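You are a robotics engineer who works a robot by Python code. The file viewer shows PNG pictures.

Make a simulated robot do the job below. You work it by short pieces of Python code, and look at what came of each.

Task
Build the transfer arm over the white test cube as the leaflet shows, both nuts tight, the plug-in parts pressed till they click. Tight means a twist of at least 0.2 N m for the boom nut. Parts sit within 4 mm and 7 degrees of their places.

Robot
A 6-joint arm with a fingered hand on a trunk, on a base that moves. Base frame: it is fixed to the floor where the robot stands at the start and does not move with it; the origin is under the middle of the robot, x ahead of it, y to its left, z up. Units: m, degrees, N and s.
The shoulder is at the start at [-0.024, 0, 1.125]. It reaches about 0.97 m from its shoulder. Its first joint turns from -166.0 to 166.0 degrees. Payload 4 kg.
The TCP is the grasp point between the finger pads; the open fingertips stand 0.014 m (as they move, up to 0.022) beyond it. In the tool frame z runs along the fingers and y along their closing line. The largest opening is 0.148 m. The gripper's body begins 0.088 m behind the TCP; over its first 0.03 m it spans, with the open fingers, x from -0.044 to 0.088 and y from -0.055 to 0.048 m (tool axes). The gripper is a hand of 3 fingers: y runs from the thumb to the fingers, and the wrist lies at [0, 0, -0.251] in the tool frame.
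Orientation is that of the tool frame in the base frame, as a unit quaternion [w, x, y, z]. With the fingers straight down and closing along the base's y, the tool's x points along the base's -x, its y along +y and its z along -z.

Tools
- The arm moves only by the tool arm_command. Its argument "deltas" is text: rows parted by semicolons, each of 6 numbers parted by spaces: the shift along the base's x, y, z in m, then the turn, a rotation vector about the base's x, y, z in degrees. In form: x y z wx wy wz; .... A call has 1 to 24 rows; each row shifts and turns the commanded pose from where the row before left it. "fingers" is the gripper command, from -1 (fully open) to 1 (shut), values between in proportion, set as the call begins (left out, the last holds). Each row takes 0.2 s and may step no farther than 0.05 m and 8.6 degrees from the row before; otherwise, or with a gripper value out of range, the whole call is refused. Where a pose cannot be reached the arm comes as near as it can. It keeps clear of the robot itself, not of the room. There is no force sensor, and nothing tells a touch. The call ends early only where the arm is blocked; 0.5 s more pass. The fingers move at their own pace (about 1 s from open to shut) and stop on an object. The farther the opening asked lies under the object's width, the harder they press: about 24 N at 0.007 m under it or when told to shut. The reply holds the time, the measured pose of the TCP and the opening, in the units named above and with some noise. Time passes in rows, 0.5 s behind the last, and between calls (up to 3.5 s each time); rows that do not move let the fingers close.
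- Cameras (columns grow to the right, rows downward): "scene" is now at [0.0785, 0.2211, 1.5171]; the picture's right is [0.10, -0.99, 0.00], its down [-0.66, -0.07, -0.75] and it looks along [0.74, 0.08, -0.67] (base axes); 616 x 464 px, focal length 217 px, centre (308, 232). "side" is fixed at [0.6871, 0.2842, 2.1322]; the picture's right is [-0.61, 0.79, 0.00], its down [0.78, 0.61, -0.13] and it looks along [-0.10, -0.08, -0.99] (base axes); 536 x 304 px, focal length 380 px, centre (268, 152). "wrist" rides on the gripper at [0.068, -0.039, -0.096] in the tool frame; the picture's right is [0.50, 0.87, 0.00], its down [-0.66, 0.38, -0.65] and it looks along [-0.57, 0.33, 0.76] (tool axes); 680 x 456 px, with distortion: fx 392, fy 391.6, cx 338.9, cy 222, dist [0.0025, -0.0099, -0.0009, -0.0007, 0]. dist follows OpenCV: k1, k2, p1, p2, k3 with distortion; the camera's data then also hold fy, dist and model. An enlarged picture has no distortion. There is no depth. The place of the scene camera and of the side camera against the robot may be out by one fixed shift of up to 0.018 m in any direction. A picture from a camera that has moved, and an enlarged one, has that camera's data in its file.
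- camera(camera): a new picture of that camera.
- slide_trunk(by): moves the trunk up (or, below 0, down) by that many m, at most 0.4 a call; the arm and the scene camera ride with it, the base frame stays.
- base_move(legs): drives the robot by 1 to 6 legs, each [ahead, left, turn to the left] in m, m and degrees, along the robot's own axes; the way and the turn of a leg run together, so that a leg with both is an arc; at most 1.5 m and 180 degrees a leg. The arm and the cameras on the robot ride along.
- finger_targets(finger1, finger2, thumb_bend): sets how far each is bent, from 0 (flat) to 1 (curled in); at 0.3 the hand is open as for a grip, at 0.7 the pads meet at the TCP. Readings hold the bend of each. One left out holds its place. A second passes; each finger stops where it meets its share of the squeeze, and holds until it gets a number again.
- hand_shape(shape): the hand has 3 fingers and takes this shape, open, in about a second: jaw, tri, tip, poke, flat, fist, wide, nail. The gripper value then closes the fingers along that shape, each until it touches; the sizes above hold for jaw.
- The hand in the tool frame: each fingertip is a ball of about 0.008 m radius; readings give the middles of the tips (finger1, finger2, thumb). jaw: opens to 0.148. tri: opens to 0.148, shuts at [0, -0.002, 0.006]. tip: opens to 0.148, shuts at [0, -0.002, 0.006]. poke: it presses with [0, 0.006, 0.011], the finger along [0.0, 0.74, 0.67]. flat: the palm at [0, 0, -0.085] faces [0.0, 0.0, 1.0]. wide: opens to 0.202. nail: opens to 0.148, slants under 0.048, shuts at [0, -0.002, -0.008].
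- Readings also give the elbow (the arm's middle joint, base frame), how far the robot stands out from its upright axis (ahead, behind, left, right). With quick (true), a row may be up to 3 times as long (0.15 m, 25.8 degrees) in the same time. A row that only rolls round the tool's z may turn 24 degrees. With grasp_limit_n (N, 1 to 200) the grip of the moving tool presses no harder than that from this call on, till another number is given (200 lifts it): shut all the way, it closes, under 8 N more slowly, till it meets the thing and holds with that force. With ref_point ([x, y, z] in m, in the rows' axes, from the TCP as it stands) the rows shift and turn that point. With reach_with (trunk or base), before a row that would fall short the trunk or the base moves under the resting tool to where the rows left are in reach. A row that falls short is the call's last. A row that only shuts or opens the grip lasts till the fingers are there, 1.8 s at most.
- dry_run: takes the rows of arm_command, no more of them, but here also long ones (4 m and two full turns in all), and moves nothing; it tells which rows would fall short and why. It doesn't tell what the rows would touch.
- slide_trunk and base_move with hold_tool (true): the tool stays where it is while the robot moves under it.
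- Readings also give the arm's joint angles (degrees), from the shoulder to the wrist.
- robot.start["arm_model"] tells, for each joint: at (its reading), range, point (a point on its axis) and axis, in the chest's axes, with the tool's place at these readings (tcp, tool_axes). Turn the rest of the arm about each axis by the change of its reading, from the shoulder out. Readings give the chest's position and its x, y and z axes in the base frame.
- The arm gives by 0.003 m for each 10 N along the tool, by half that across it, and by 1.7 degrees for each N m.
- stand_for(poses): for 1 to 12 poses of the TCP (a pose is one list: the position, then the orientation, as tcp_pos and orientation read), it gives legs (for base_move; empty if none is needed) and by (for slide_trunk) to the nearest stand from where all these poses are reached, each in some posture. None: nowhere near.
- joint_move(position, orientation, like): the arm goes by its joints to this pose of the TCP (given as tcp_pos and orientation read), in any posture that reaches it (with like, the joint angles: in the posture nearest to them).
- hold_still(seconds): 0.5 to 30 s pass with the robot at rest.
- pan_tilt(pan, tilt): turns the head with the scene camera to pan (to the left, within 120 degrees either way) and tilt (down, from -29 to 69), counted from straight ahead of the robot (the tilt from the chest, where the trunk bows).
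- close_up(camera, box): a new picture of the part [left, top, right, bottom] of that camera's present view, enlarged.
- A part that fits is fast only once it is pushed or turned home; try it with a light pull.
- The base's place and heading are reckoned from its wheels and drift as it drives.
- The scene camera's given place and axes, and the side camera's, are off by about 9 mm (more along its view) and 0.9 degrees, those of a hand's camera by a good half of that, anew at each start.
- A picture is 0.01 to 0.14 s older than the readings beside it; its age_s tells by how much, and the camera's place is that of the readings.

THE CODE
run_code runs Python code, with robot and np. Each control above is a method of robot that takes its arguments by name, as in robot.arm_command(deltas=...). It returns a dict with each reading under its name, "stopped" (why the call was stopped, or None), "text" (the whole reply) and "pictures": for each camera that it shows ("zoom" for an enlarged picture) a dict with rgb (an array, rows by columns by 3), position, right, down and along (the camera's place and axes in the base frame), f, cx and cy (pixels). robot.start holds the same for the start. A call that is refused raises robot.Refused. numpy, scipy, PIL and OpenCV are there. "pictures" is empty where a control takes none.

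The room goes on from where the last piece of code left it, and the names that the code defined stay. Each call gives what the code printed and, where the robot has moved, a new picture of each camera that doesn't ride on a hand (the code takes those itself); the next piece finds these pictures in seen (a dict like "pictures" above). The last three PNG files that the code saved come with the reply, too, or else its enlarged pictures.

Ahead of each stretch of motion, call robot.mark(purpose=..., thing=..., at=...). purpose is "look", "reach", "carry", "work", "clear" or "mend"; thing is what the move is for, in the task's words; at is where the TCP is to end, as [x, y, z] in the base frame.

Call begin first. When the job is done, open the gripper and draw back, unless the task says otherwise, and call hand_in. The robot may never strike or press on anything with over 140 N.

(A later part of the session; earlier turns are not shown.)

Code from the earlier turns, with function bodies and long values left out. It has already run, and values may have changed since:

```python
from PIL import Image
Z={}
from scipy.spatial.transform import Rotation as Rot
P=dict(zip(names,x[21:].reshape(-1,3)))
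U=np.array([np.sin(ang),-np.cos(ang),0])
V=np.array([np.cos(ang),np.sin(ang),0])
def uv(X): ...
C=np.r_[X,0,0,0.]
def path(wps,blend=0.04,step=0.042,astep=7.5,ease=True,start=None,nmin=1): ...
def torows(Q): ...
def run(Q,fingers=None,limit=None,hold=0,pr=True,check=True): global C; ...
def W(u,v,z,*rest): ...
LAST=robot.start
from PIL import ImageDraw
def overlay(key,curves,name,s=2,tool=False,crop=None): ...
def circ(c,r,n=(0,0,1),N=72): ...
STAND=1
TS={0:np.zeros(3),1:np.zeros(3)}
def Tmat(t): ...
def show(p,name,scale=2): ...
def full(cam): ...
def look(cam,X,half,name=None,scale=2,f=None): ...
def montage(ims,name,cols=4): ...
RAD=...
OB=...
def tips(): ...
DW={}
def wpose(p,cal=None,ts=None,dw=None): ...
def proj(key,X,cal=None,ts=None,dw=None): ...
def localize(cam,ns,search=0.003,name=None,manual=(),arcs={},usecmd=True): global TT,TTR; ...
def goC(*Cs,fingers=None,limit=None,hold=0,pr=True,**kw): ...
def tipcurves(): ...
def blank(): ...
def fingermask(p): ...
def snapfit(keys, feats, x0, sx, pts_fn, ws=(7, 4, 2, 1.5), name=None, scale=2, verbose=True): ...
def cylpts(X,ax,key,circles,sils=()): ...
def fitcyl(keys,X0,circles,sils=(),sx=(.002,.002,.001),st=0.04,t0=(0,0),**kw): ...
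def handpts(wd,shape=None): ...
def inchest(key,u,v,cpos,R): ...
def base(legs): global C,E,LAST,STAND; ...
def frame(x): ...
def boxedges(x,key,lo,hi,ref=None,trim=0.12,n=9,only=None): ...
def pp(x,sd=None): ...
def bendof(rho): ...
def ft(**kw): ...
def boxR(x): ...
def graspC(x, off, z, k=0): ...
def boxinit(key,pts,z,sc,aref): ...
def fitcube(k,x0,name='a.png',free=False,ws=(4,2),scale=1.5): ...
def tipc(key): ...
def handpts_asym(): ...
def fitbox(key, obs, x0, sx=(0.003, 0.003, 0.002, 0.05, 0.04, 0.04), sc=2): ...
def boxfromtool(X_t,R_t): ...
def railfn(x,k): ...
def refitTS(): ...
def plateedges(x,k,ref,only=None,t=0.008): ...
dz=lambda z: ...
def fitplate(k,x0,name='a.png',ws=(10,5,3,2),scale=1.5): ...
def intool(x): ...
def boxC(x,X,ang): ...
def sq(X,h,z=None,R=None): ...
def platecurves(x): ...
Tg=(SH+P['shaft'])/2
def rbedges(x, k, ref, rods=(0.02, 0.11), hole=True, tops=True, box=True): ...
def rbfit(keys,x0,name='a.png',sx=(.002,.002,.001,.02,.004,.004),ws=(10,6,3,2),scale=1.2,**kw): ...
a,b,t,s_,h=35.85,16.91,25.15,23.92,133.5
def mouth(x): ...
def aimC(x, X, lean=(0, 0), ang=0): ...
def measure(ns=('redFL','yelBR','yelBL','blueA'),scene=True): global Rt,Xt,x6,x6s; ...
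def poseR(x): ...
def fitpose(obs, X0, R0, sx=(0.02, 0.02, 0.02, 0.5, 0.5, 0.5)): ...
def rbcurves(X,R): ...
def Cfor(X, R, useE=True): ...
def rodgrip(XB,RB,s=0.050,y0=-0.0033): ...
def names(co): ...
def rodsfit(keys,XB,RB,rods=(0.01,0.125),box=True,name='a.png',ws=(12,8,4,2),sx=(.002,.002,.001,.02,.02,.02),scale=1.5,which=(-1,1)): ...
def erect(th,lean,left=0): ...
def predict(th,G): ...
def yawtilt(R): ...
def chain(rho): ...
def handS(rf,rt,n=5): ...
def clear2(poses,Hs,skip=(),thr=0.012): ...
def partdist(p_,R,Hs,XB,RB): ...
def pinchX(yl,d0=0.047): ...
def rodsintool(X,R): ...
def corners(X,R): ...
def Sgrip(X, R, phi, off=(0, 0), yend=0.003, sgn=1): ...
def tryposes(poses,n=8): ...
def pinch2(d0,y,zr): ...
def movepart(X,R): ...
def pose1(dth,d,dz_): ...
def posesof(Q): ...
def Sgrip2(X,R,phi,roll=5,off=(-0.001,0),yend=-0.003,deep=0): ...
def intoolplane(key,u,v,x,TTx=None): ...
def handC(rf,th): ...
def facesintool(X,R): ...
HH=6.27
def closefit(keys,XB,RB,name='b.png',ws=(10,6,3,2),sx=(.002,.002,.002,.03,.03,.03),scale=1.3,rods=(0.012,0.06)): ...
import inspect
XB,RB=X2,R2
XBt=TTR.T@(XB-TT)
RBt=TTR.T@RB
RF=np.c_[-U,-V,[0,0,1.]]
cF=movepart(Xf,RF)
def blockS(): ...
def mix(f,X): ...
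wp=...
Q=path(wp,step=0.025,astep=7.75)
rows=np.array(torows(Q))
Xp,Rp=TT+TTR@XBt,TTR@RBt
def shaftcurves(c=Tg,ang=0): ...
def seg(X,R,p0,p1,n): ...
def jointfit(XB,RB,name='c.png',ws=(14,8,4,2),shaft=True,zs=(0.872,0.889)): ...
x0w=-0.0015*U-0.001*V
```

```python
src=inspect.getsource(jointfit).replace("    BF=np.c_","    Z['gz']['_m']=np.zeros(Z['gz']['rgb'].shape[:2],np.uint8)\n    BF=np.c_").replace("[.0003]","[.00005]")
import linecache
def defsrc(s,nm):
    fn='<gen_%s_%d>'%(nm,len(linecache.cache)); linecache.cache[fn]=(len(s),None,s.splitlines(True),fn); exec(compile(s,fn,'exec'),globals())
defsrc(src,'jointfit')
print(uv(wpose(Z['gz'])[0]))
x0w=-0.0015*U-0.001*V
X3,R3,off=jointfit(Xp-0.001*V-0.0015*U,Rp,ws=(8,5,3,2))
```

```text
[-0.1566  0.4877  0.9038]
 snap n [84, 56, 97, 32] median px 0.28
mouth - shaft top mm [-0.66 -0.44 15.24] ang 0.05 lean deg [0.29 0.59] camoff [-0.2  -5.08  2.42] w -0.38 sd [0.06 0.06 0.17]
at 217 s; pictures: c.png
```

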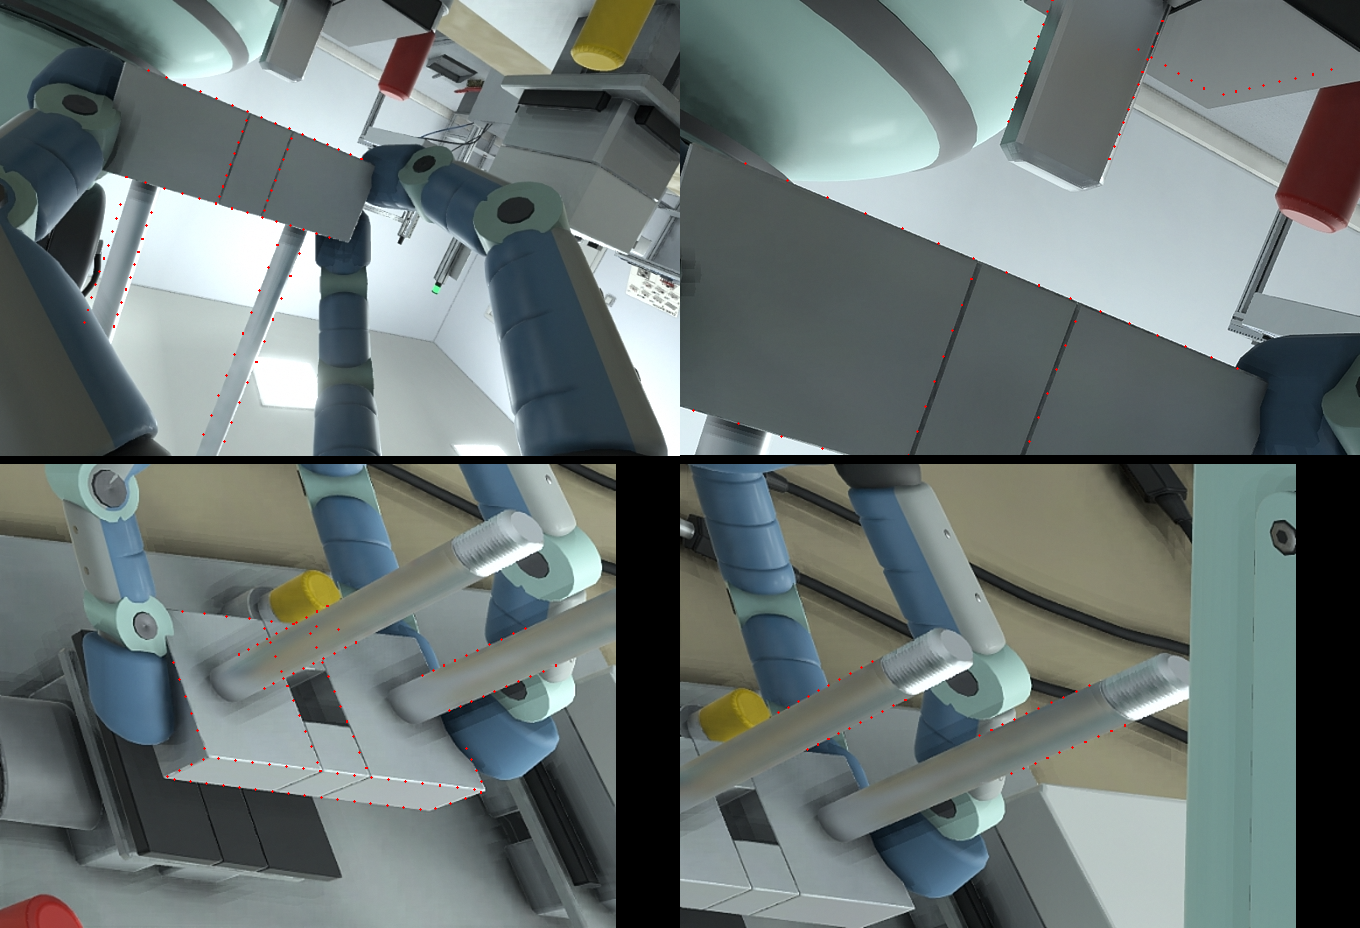

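```python
def setpart(X,R):
    global XB,RB,XBt,RBt
    XB,RB=X,R; XBt=TTR.T@(X-TT); RBt=TTR.T@R
setpart(X3,R3)
c1=movepart(np.r_[Tg[:2],0.8914+t*1e-3+0.002],RF); print(c1-C)
robot.mark(purpose='carry',thing='rod block',at=[float(c1[0]),float(c1[1]),float(c1[2]-0.017)])
goC(c1,step=0.007); tips()
localize('wrist',[])
src=inspect.getsource(jointfit).replace("[.002]*3+[.00005]","[.001,.001,.001]+[.00005]").replace("w_=6+","w_=5.7+")
defsrc(src,'jointfit')
x0w=-0.0012*U-0.001*V+[0,0,0.0011]
Xq=np.r_[Tg[:2],0.8914+t*1e-3+0.002]
X3,R3,off=jointfit(Xq,RF,ws=(10,5,3,2))
overlay('gz',[l-off if not isinstance(l,tuple) else (l[0]-off,l[1]) for l in rbcurves(X3,R3)+shaftcurves()],'a.png',2)
```

```text
[ 0.0005 -0.0005 -0.013  -0.2864  0.1229 -0.5419]
t=218.2 tcp [0.313  0.2252 0.9066] err mm [ 2.25 -2.39  0.93] yaw -153.44 (-153.91) tilt [-31.29  52.85] w 0.0682 stop None
tips r [12.  14.1 75.4] z [4.9 5.7 2. ] centre [  1.38 -33.58] R-8 33.86 bend [0.68, 0.67, 0.42]
 resid [0. 0. 0. 0. 0. 0.]
 true tcp uvz [-0.0979  0.3711  0.9068] yaw -153.15 tilt [-31.55  52.69] true-cmd [ 2.75 -2.83  1.17]
 snap n [82, 76, 98, 32] median px 0.38
mouth - shaft top mm [0.07 0.78 1.84] ang 0.12 lean deg [0.34 0.18] camoff [-0.46 -1.76  1.05] w -0.01 sd [0.05 0.06 0.14]
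at 218 s; pictures: scene, side, c.png, a.png
```

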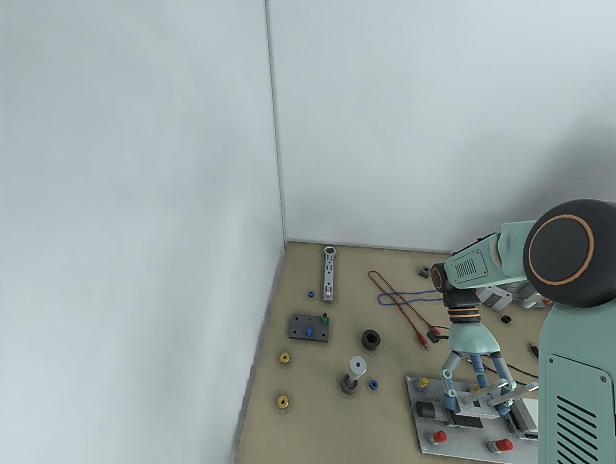

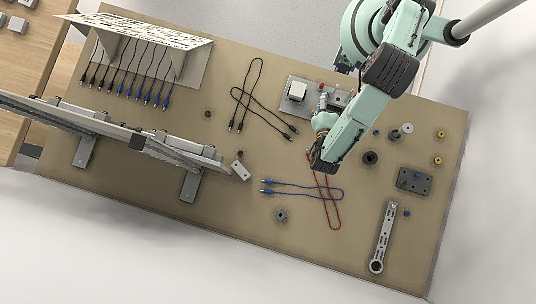

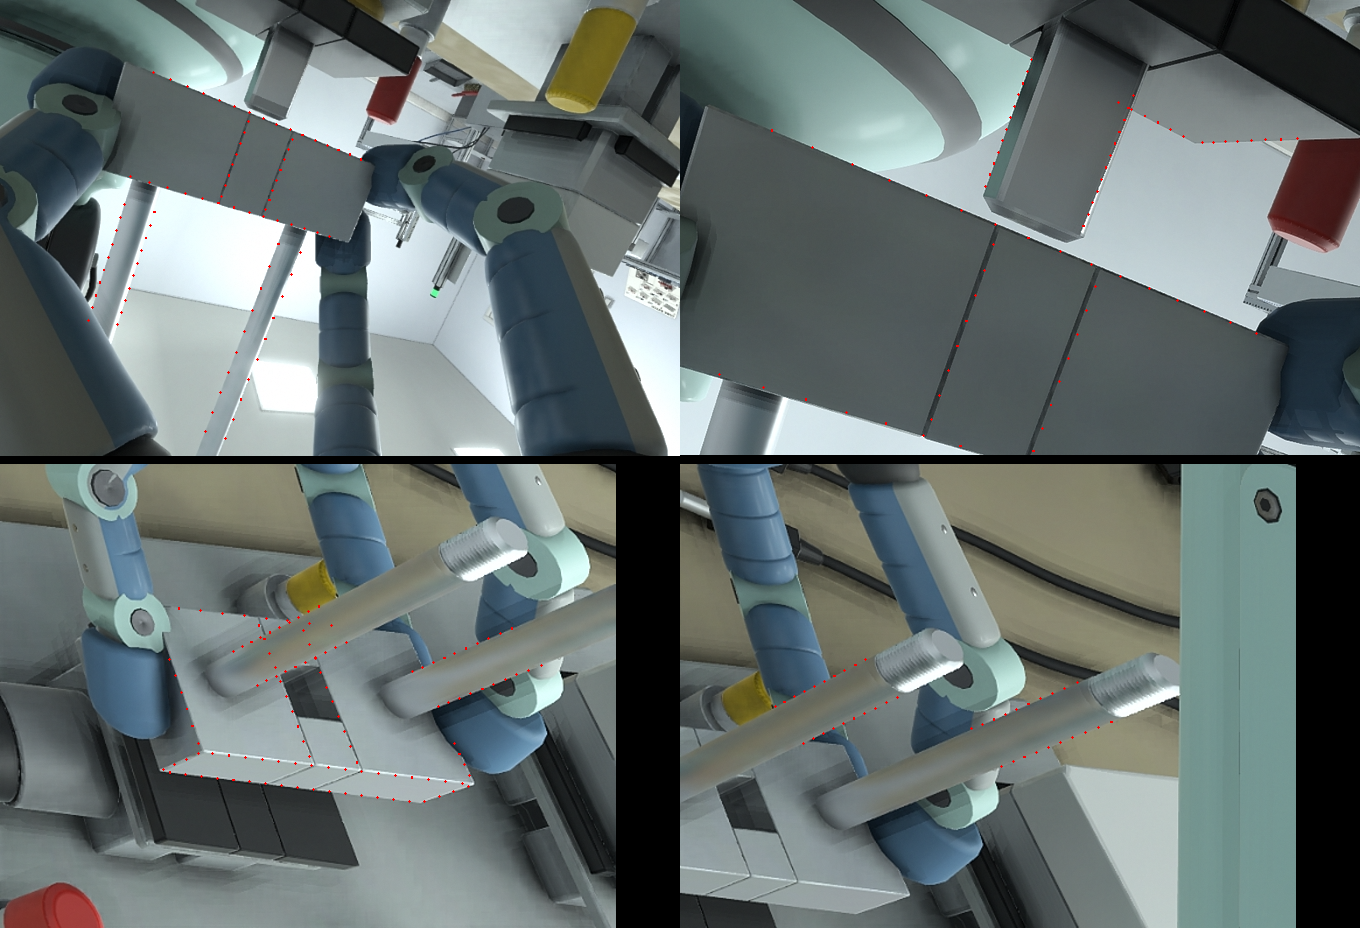

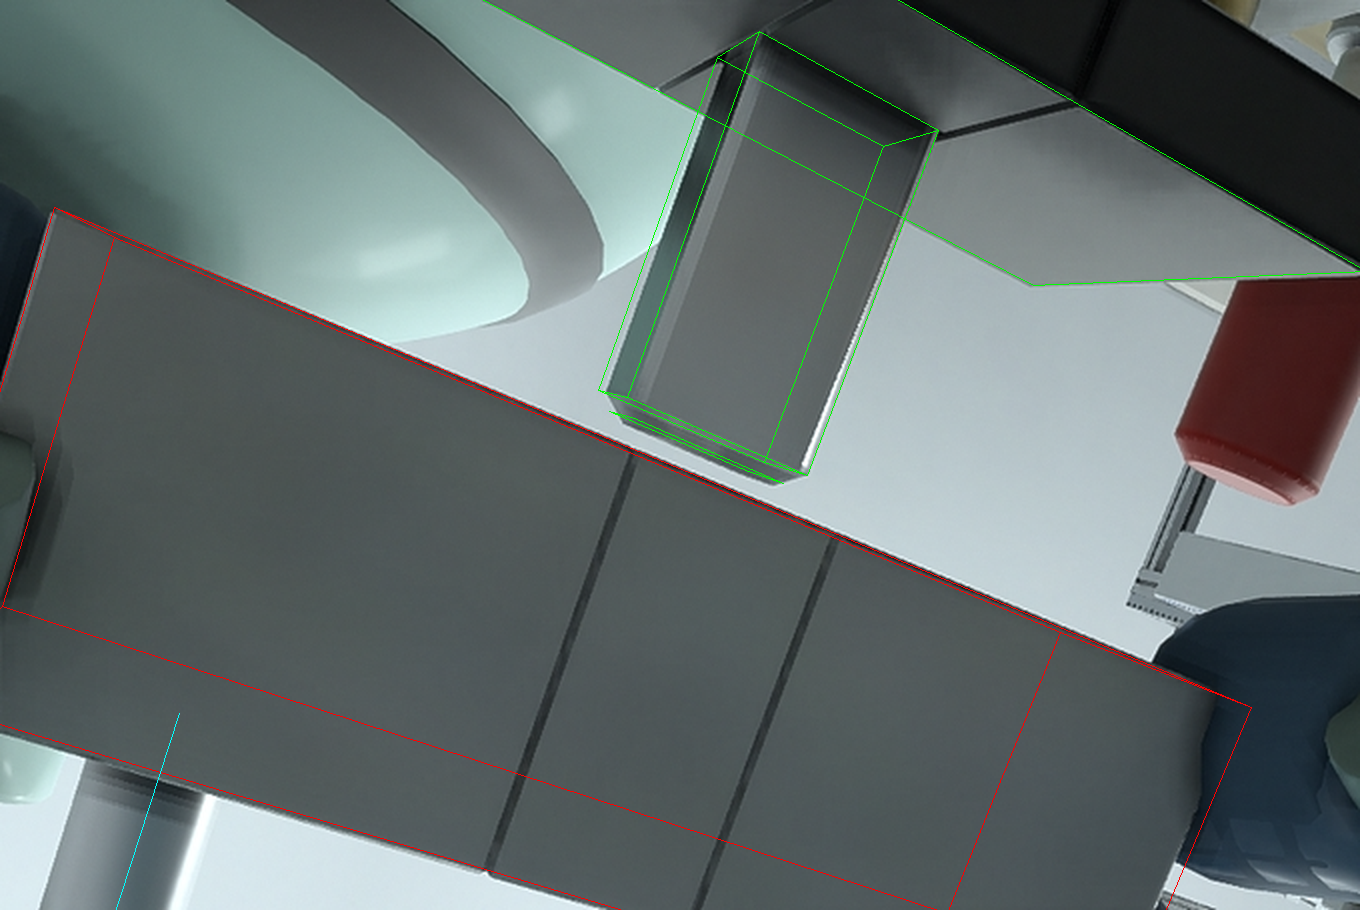

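```python
BF=np.c_[U,V,[0,0,1.]]
def scenerel(XB,RB,name='a.png',ws=(8,4,3)):
    Z['gs']=look('scene',XB-[0,0,0.02]-0.008*V,0.048); S=np.r_[Tg[:2],0]
    def pts(x,k):
        X=XB+x[0]*U+x[1]*V; R=RB; L=[]
        for p0,p1,n in [((-33,b,-t),(33,b,-t),16),((-15,-b,0),(28,-b,0),12),((a,-2,0),(a,15,0),6),((HH,8,0),(HH,15,0),6),((-HH,8,0),(-HH,15,0),6),((a,b,-23),(a,b,-2),4),((-a,b,-23),(-a,b,-2),4)]: L.append(seg(X,R,p0,p1,n))
        S2=S+x[2]*U+x[3]*V
        for p0,p1,n in [((-24,-26.5,868-x[4]*1e3),(24,-26.5,868-x[4]*1e3),16),((26.5,-24,868),(26.5,-14,868),8),((HH,-25,868),(HH,-15,868),6),((-HH,-25,868),(-HH,-15,868),6)]: L.append(seg(S2,BF,p0,p1,n))
        return L
    x,sd=snapfit(['gs'],None,[0,0,0,0,0.0065],[.002]*4+[1e-5],pts,ws=ws,name=name,scale=2)
    print('block rel. shaft model',np.round((uv(XB)[:2]-uv(Tg)[:2]+x[:2])*1e3,2),'plate',np.round(x[2:]*1e3,2))
for i in range(3): scenerel(X3,R3)
overlay('gs',rbcurves(X3,R3)+shaftcurves(),'b.png',2)
```

```text
snap n [87] median px 0.38
block rel. shaft model [0.46 0.91] plate [ 0.4  -0.63  6.5 ]
 snap n [87] median px 0.40
block rel. shaft model [0.46 0.91] plate [ 0.11 -0.63  6.5 ]
 snap n [87] median px 0.38
block rel. shaft model [0.46 0.92] plate [ 0.09 -0.63  6.5 ]
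at 218 s; pictures: a.png, b.png
```

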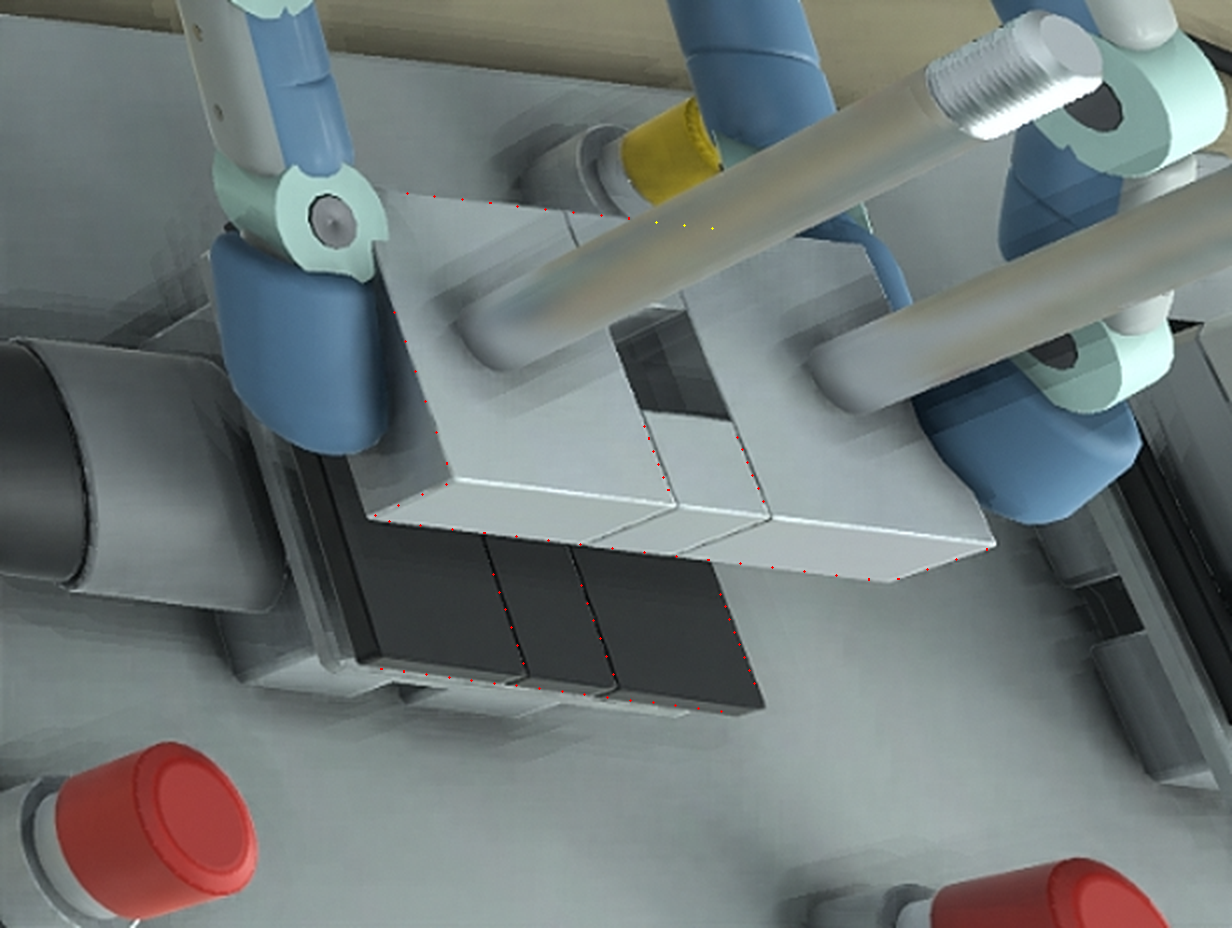

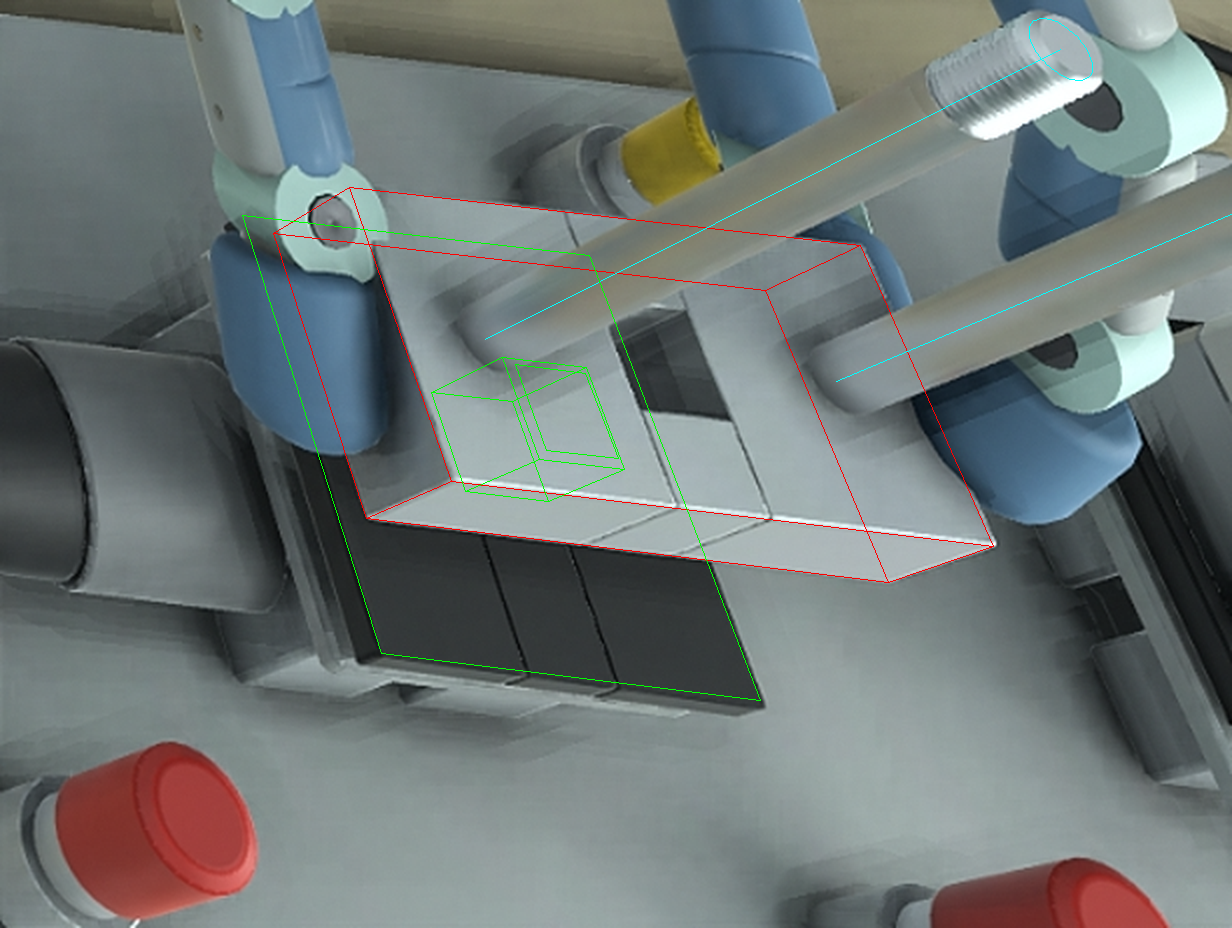

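```python
setpart(X3+0.0001*V+0.0001*U,R3)
z0=0.8914+t*1e-3
c1=movepart(np.r_[Tg[:2],z0+0.0012],RF); c2=movepart(np.r_[Tg[:2],z0-0.005],RF)
Q=np.array([C,c1,c1+(c2-c1)*0.25,c1+(c2-c1)*0.55,c2]); run(Q); tips()
localize('wrist',[])
Z['gz']=look('wrist',np.r_[Tg[:2],0.888],0.03); Z['gs']=look('scene',np.r_[Tg[:2],0.9],0.05)
Xq=np.r_[Tg[:2],z0-0.005]
overlay('gz',[l-off if not isinstance(l,tuple) else (l[0]-off,l[1]) for l in rbcurves(Xq,RF)+shaftcurves()],'a.png',2)
overlay('gs',rbcurves(Xq,RF)+shaftcurves(),'b.png',2)
```

```text
t=219.3 tcp [0.3134 0.2241 0.8999] err mm [ 3.75 -3.4   0.87] yaw -154.16 (-154.24) tilt [-31.31  52.86] w 0.0682 stop None
tips r [12.  14.1 75.4] z [4.9 5.7 2. ] centre [  1.38 -33.58] R-8 33.86 bend [0.68, 0.67, 0.42]
 resid [0. 0. 0. 0. 0. 0.]
 true tcp uvz [-0.0979  0.3705  0.9   ] yaw -153.87 tilt [-31.57  52.7 ] true-cmd [ 3.18 -2.91  0.98]
at 219 s; pictures: scene, side, a.png, b.png
```

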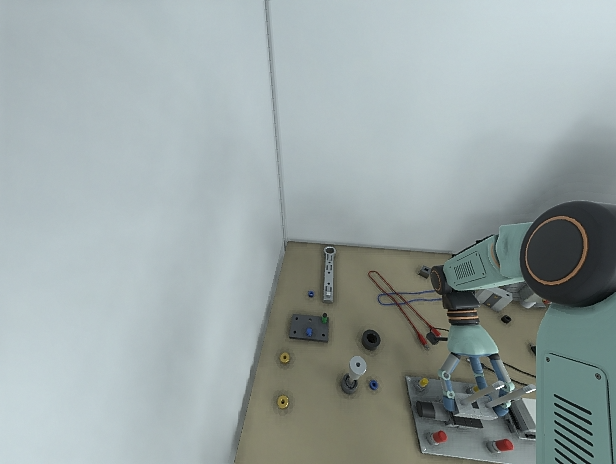

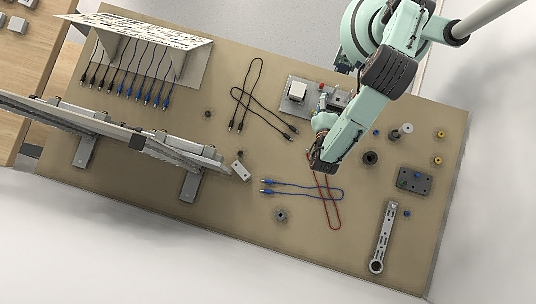

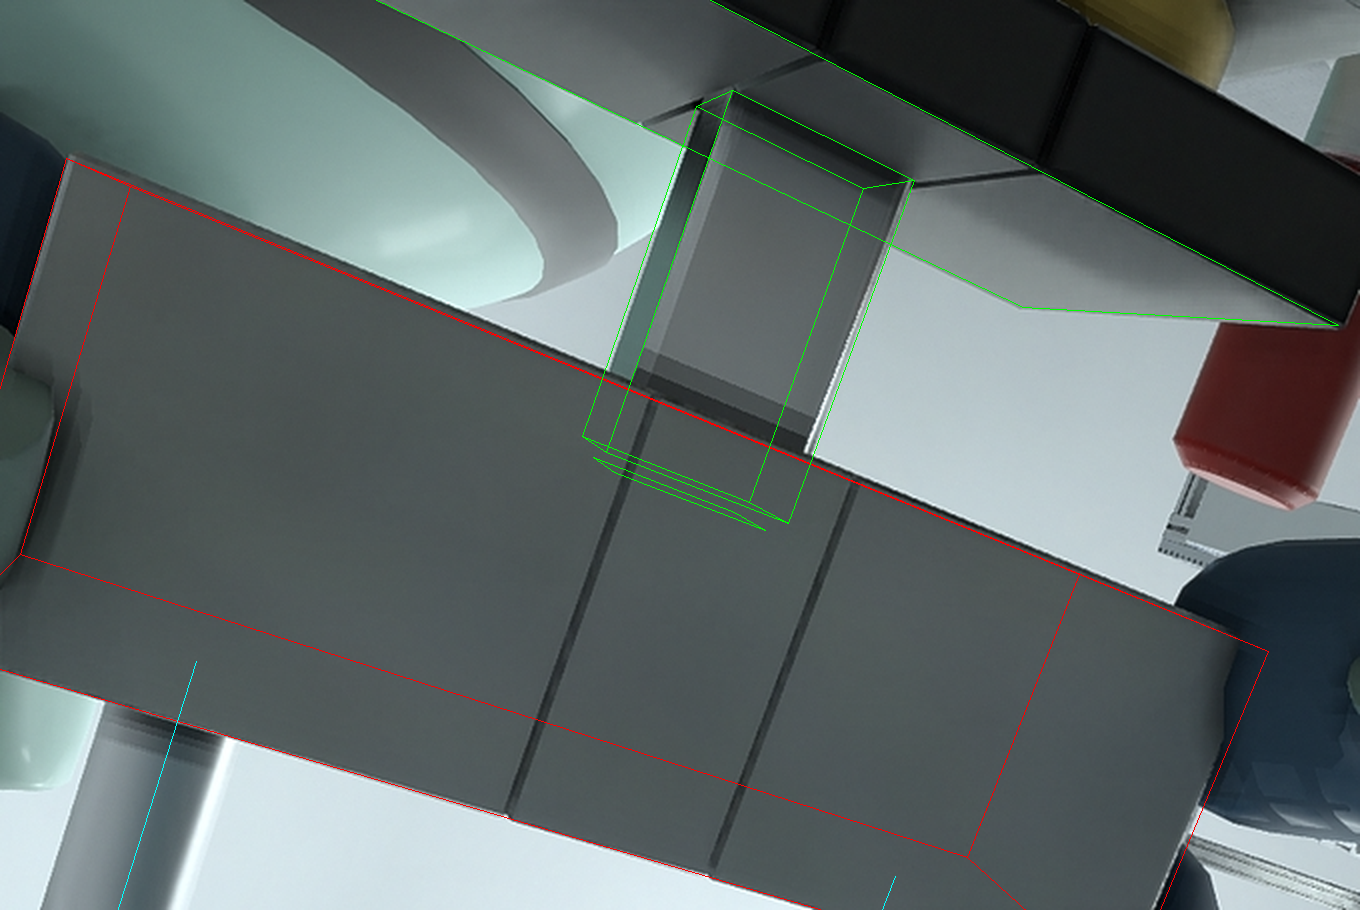

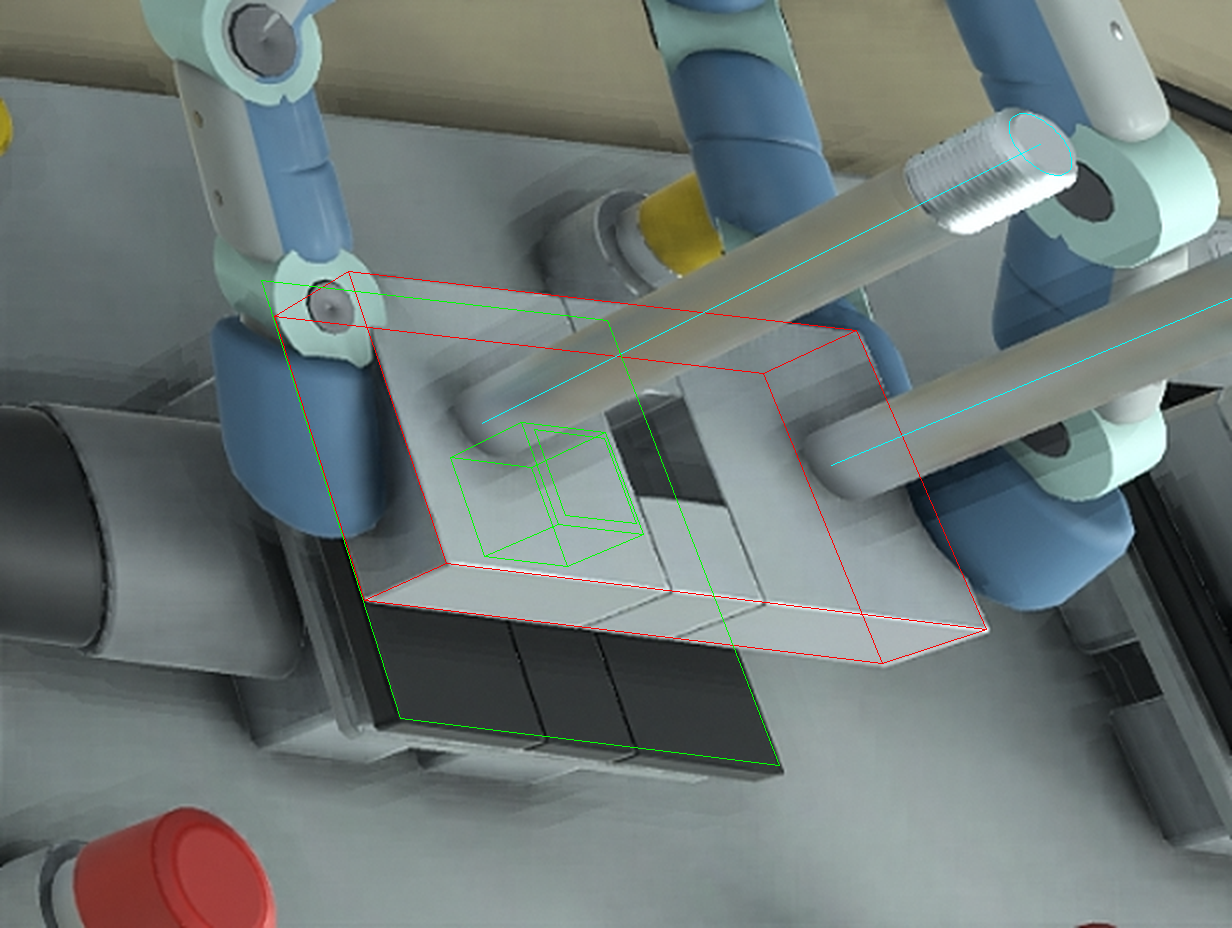

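```python
def realS():
    T=np.array(LAST['fingertips']); r=np.linalg.norm(T[:,:2],axis=1); return handS(r[:2].mean(),r[2])
Hs=realS()
for d in (0,0.008,0.012,0.015,0.0184):
    print(d,clear2([(TT-[0,0,d],TTR)],Hs,skip=('shaft',),thr=0.02))
print(OB['yelBR'],uv(np.r_[OB['yelBR'][0][0],0]))
X=TT+Hs[:,:3]@TTR.T; print(np.round([[*uv(x),r] for x,r in zip(X[:len(X)//3],Hs[:,3])],4))
Z['gw']=full('wrist'); 
def sphcurves(X,Hs): return [(circ(x,r,V),'yellow') for x,r in zip(X,Hs[:,3])]
overlay('gw',sphcurves(X[:15],Hs[:15])+[(circ(P['yelBR'],0.0065,np.array([0,0,1.])),'red')],'a.png',2)
```

```text
0 {'yelBR': 9.9, 'plateA': 14.5}
0.008 {'gear': 19.5, 'yelBR': 2.2, 'plateA': 9.6}
0.012 {'gear': 16.8, 'yelBR': -1.6, 'plateA': 7.9}
0.015 {'gear': 14.8, 'yelBR': -4.1, 'plateA': 6.8}
0.0184 {'gear': 12.5, 'motor': 17.1, 'yelBR': -6.4, 'plateA': 5.5}
[(array([0.3585, 0.2115]), 0.0062, 0.86), (array([0.3585, 0.2115]), 0.009, 0.8305)] [-0.0704  0.4103  0.    ]
[[-0.0902  0.373   0.8875  0.0085]
 [-0.0884  0.378   0.8857  0.009 ]
 [-0.0867  0.3829  0.884   0.0095]
 [-0.0849  0.3879  0.8822  0.01  ]
 [-0.0832  0.3929  0.8804  0.0105]
 [-0.0832  0.3929  0.8804  0.011 ]
 [-0.0819  0.4017  0.8805  0.011 ]
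 [-0.0807  0.4104  0.8805  0.011 ]
 [-0.0794  0.4191  0.8806  0.011 ]
 [-0.0782  0.4278  0.8806  0.011 ]
 [-0.0782  0.4278  0.8806  0.011 ]
 [-0.0814  0.4381  0.8886  0.011 ]
 [-0.0846  0.4483  0.8967  0.011 ]
 [-0.0879  0.4585  0.9047  0.011 ]
 [-0.0911  0.4687  0.9127  0.011 ]
 [-0.0902  0.3612  0.9088  0.0085]]
at 219 s; pictures: a.png
```

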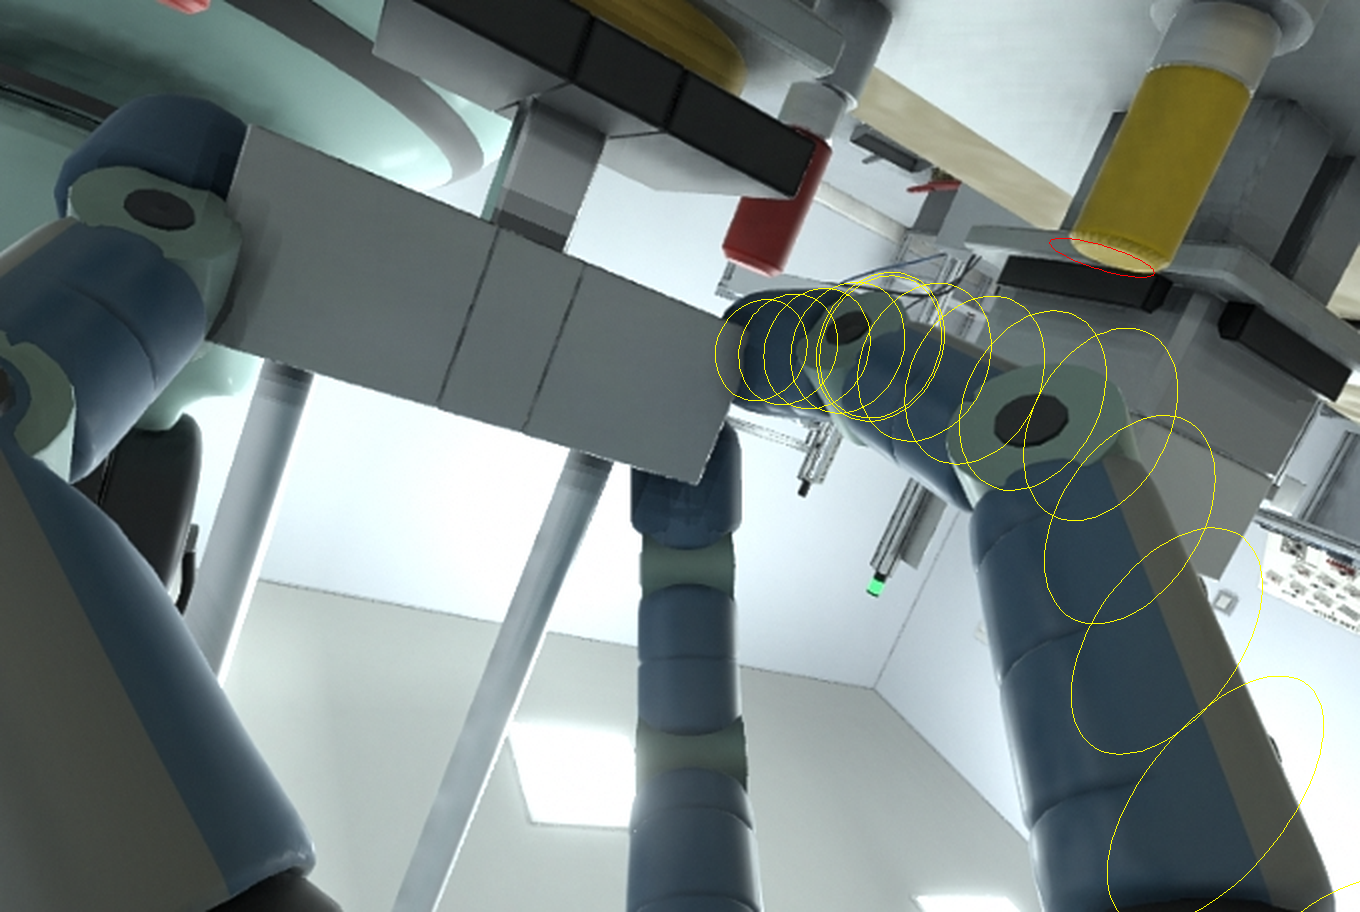

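```python
c1=C.copy(); c1[2]-=0.011
goC(c1,step=0.004); tips()
Z['gz']=look('wrist',np.r_[Tg[:2],0.88],0.05); show('gz','b.png',1.5)
T=np.array(LAST['fingertips'])
assert abs(T[2,1]+0.0754)<0.002 and abs(np.linalg.norm(T[0,:2])-0.012)<0.002
dU=Tmat(TS[STAND]).T@U; dV=Tmat(TS[STAND]).T@V
c2=C.copy(); c2[:3]+=dU*0.0055+dV*0.002+[0,0,0.002]
robot.mark(purpose='clear',thing='rod block',at=[float(x) for x in c2[:3]])
ft(thumb_bend=0.26)
goC(c2,step=0.005); tips()
localize('wrist',[])
Xq=np.r_[Tg[:2],0.868+t*1e-3]
Z['gw']=full('wrist'); Z['gs']=look('scene',np.r_[Tg[:2],0.92],0.09)
overlay('gw',[l-off if not isinstance(l,tuple) else (l[0]-off,l[1]) for l in rbcurves(Xq,RF)],'a.png',2)
overlay('gs',rbcurves(Xq,RF),'c.png',2)
```

```text
t=220.6 tcp [0.313  0.2231 0.8875] err mm [ 3.34 -4.39 -0.53] yaw -154.05 (-154.24) tilt [-31.32  52.88] w 0.0682 stop None
tips r [12.  14.1 75.4] z [4.9 5.7 2. ] centre [  1.38 -33.58] R-8 33.86 bend [0.68, 0.67, 0.42]
t=221.9 tcp [0.3134 0.2252 0.8901] err mm [ 3.66 -2.34  2.11] yaw -154.01 (-154.24) tilt [-31.29  52.82] w 0.0912 stop None
tips r [10.1 14.4 98.5] z [ 4.5  5.7 -3.2] centre [ -1.48 -45.32] R-8 45.21 bend [0.7, 0.67, 0.32]
t=223.0 tcp [0.3169 0.2198 0.892 ] err mm [ 3.4  -3.21  1.94] yaw -154.04 (-154.24) tilt [-31.25  52.93] w 0.0932 stop None
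tips r [15.1 14.4 99.5] z [ 5.8  5.7 -1.9] centre [  3.46 -45.23] R-8 46.39 bend [0.66, 0.67, 0.22]
 resid [ 0. -0. -0.  0.  0.  0.]
 true tcp uvz [-0.0923  0.372   0.8913] yaw -153.75 tilt [-31.51  52.78] true-cmd [ 2.77 -3.1   1.26]
at 223 s; pictures: scene, side, b.png, a.png, c.png
```

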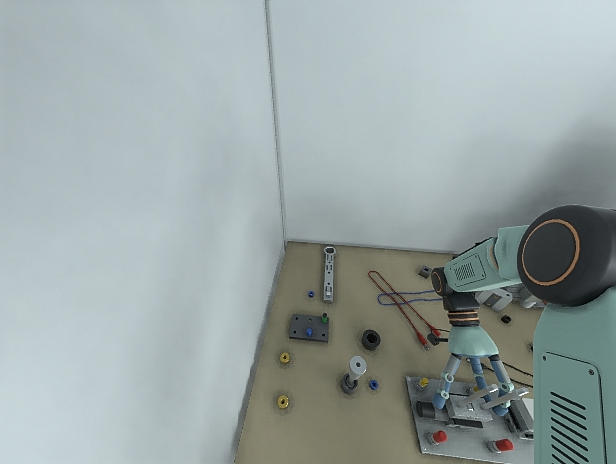

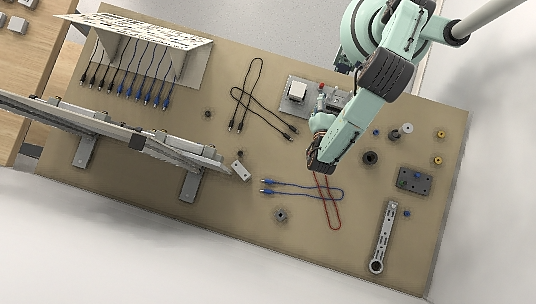

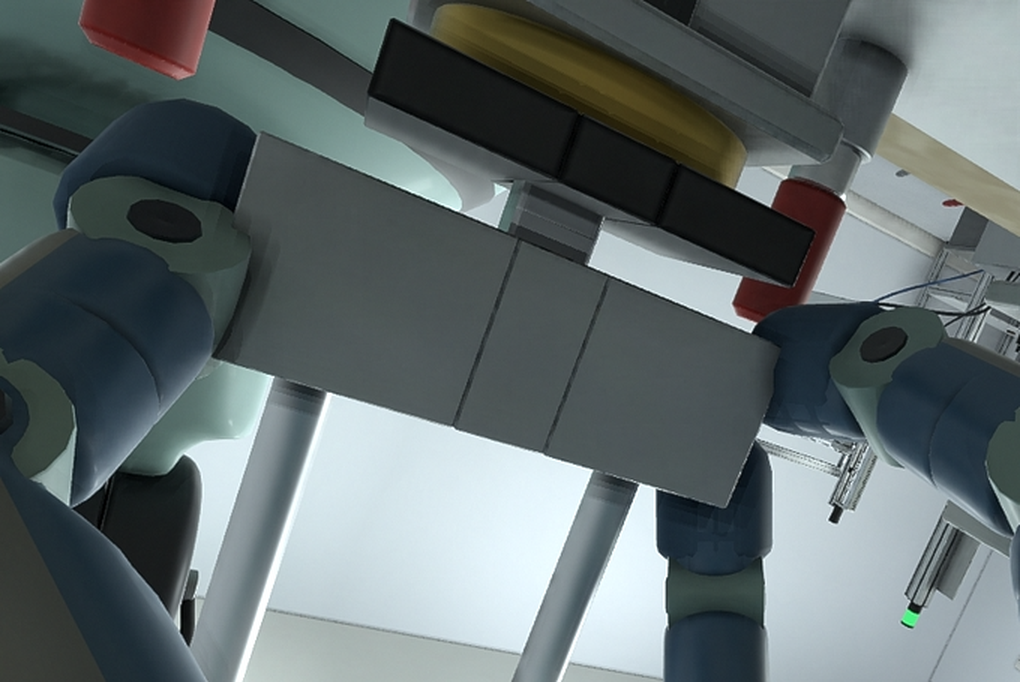

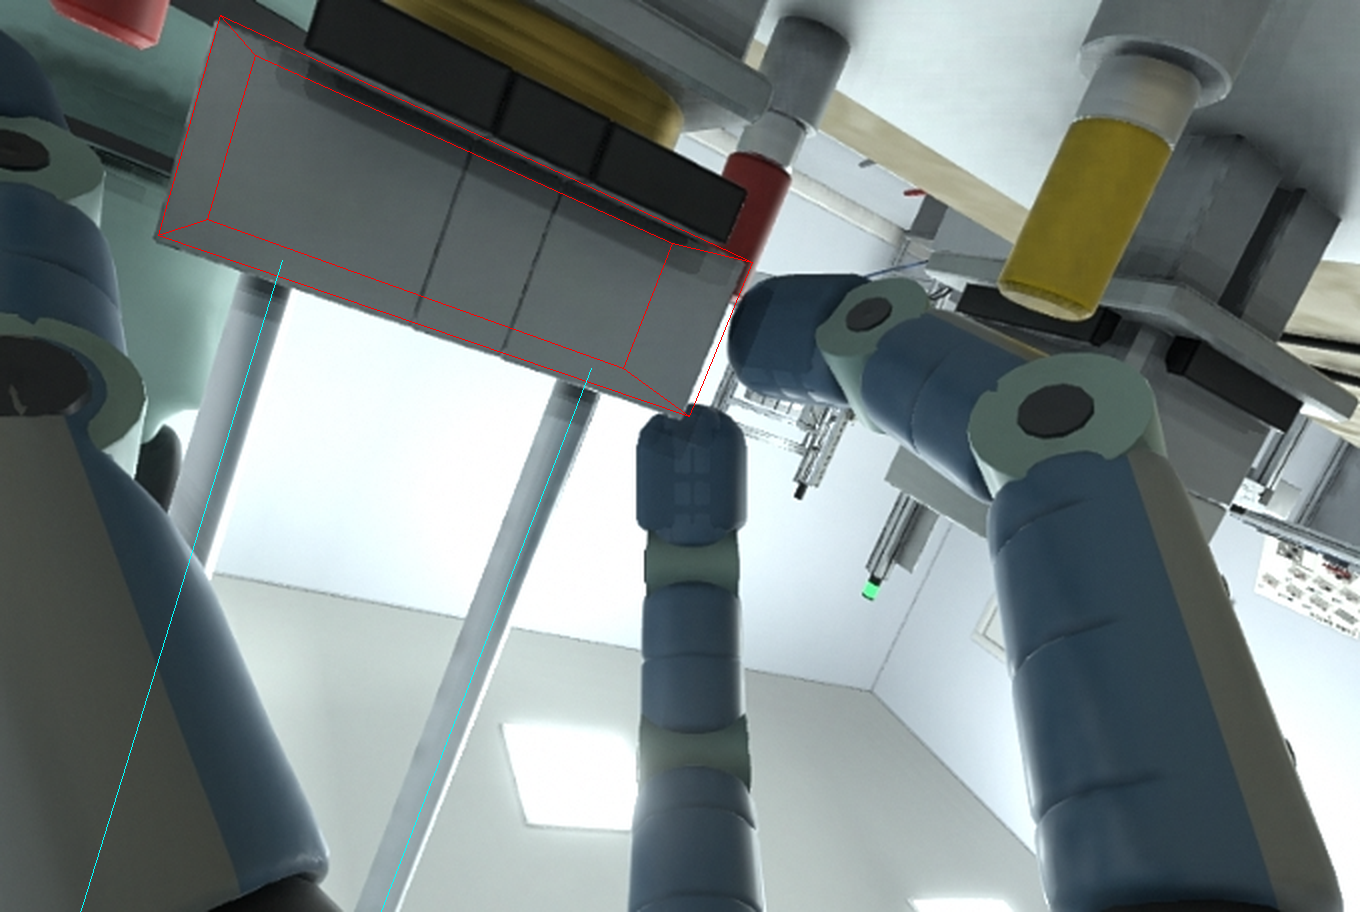

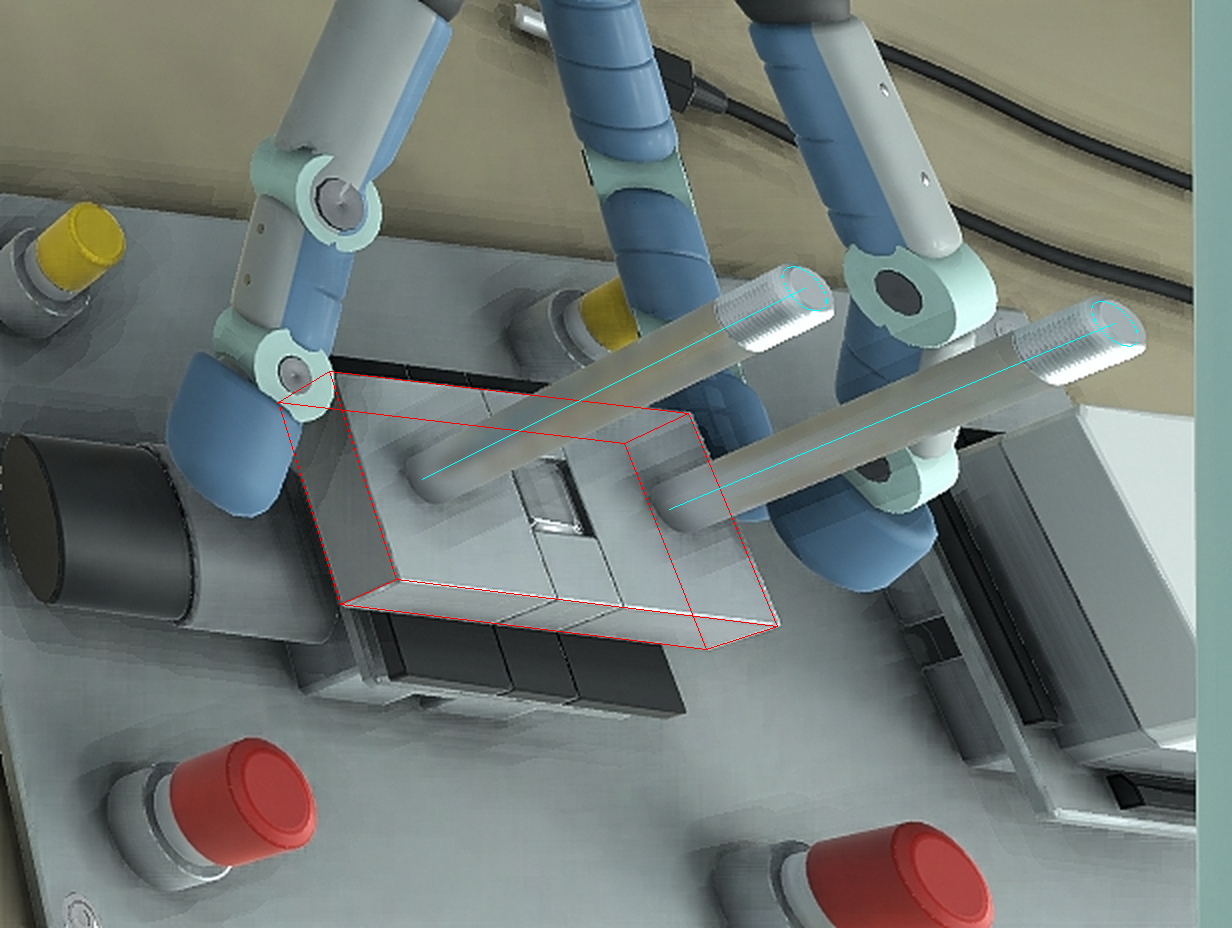

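```python
print(OB['stem'],OB['motor'][:3]); print({k:(np.round(uv(v),4).tolist(),RAD.get(k)) for k,v in P.items()})
```

```text
[(array([0.2423, 0.4852]), 0.0175, np.float64(0.9517634010763568))] [(array([0.2781, 0.2929]), 0.016, 0.848), (array([0.2693, 0.3162]), 0.016, 0.848)]
{'blk1': ([0.1318, 0.6207, 0.8179], [0.0042, 0.01]), 'blk2': ([0.2869, 0.519, 0.8179], [0.0042, 0.01]), 'blueA': ([-0.3042, 0.4038, 0.8143], [0.0043, 0.009]), 'blueB': ([-0.4818, 0.6473, 0.8143], [0.0043, 0.009]), 'bplug': ([-0.4764, 0.5108, 0.8349], [0.0064]), 'bush': ([-0.3039, 0.5039, 0.8442], [0.0129, 0.024]), 'cBL': ([-0.2131, 0.4254, 0.8113], None), 'cBR': ([0.0445, 0.4251, 0.8113], None), 'cFL': ([-0.2129, 0.2996, 0.8112], [0.0036]), 'cFR': ([0.0443, 0.2996, 0.8113], None), 'cw': ([-0.0666, 0.7825, 0.8291], None), 'green': ([-0.4345, 0.5529, 0.8526], [0.0064]), 'h1': ([-0.4241, 0.687, 0.8229], [0.0044]), 'h2': ([-0.4238, 0.7346, 0.823], [0.0044]), 'h3': ([-0.4237, 0.7837, 0.8229], [0.0041]), 'nut1': ([-0.5225, 0.3455, 0.8247], [0.00425, 0.012]), 'nut2': ([-0.5343, 0.4388, 0.8247], [0.00425, 0.012]), 'peg': ([-0.4241, 0.6386, 0.8355], None), 'plate': ([-0.3349, 0.7764, 0.8109], None), 'rblock': ([-0.0797, 0.628, 0.8287], None), 'red1': ([-0.4351, 0.511, 0.8564], [0.0057]), 'red2': ([-0.5187, 0.5533, 0.8564], [0.0057]), 'ring': ([-0.4235, 0.8486, 0.8224], [0.0169, 0.0238]), 'rod1': ([-0.1037, 0.6331, 0.9593], None), 'sBL': ([-0.1941, 0.4103, 0.8304], [0.00415, 0.00895]), 'sBR': ([-0.0704, 0.4102, 0.8304], [0.00415, 0.00895]), 'sFL': ([-0.1942, 0.3143, 0.8304], [0.00415, 0.00895]), 'sFR': ([-0.0705, 0.3144, 0.8305], [0.00415, 0.00895]), 'shaft': ([-0.1322, 0.3627, 0.8914], None), 'sl1': ([0.0863, 0.6915, 0.8728], [0.0043]), 'sl2': ([0.1274, 0.6667, 0.8729], [0.0043]), 'stem': ([-0.3667, 0.3973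, 0.9522], [0.0042, 0.017]), 'washer': ([-0.2751, 0.3286, 0.8102], [0.0102, 0.0228]), 'yel1': ([-0.5187, 0.5109, 0.8448], [0.005]), 'yel2': ([-0.4766, 0.5529, 0.845], [0.005]), 'redFL': ([-0.1941, 0.3144, 0.8721], [0.0063]), 'yelBL': ([-0.1941, 0.4104, 0.8598], [0.0051]), 'redFR': ([-0.0705, 0.3145, 0.8722], [0.0063]), 'yelBR': ([-0.0704, 0.4103, 0.8597], [0.0051]), 'washer_old': ([-0.275, 0.3287, 0.8101], None), 'washer2': ([-0.2746, 0.3313, 0.8101], [0.0102, 0.0228])}
at 223 s; pictures: none, as the robot has not moved
```

```python
Z['tmp']=look('scene',W(-0.34,0.40,0.87),0.09,'a.png',1.5)
```

```text
at 223 s; pictures: a.png
```

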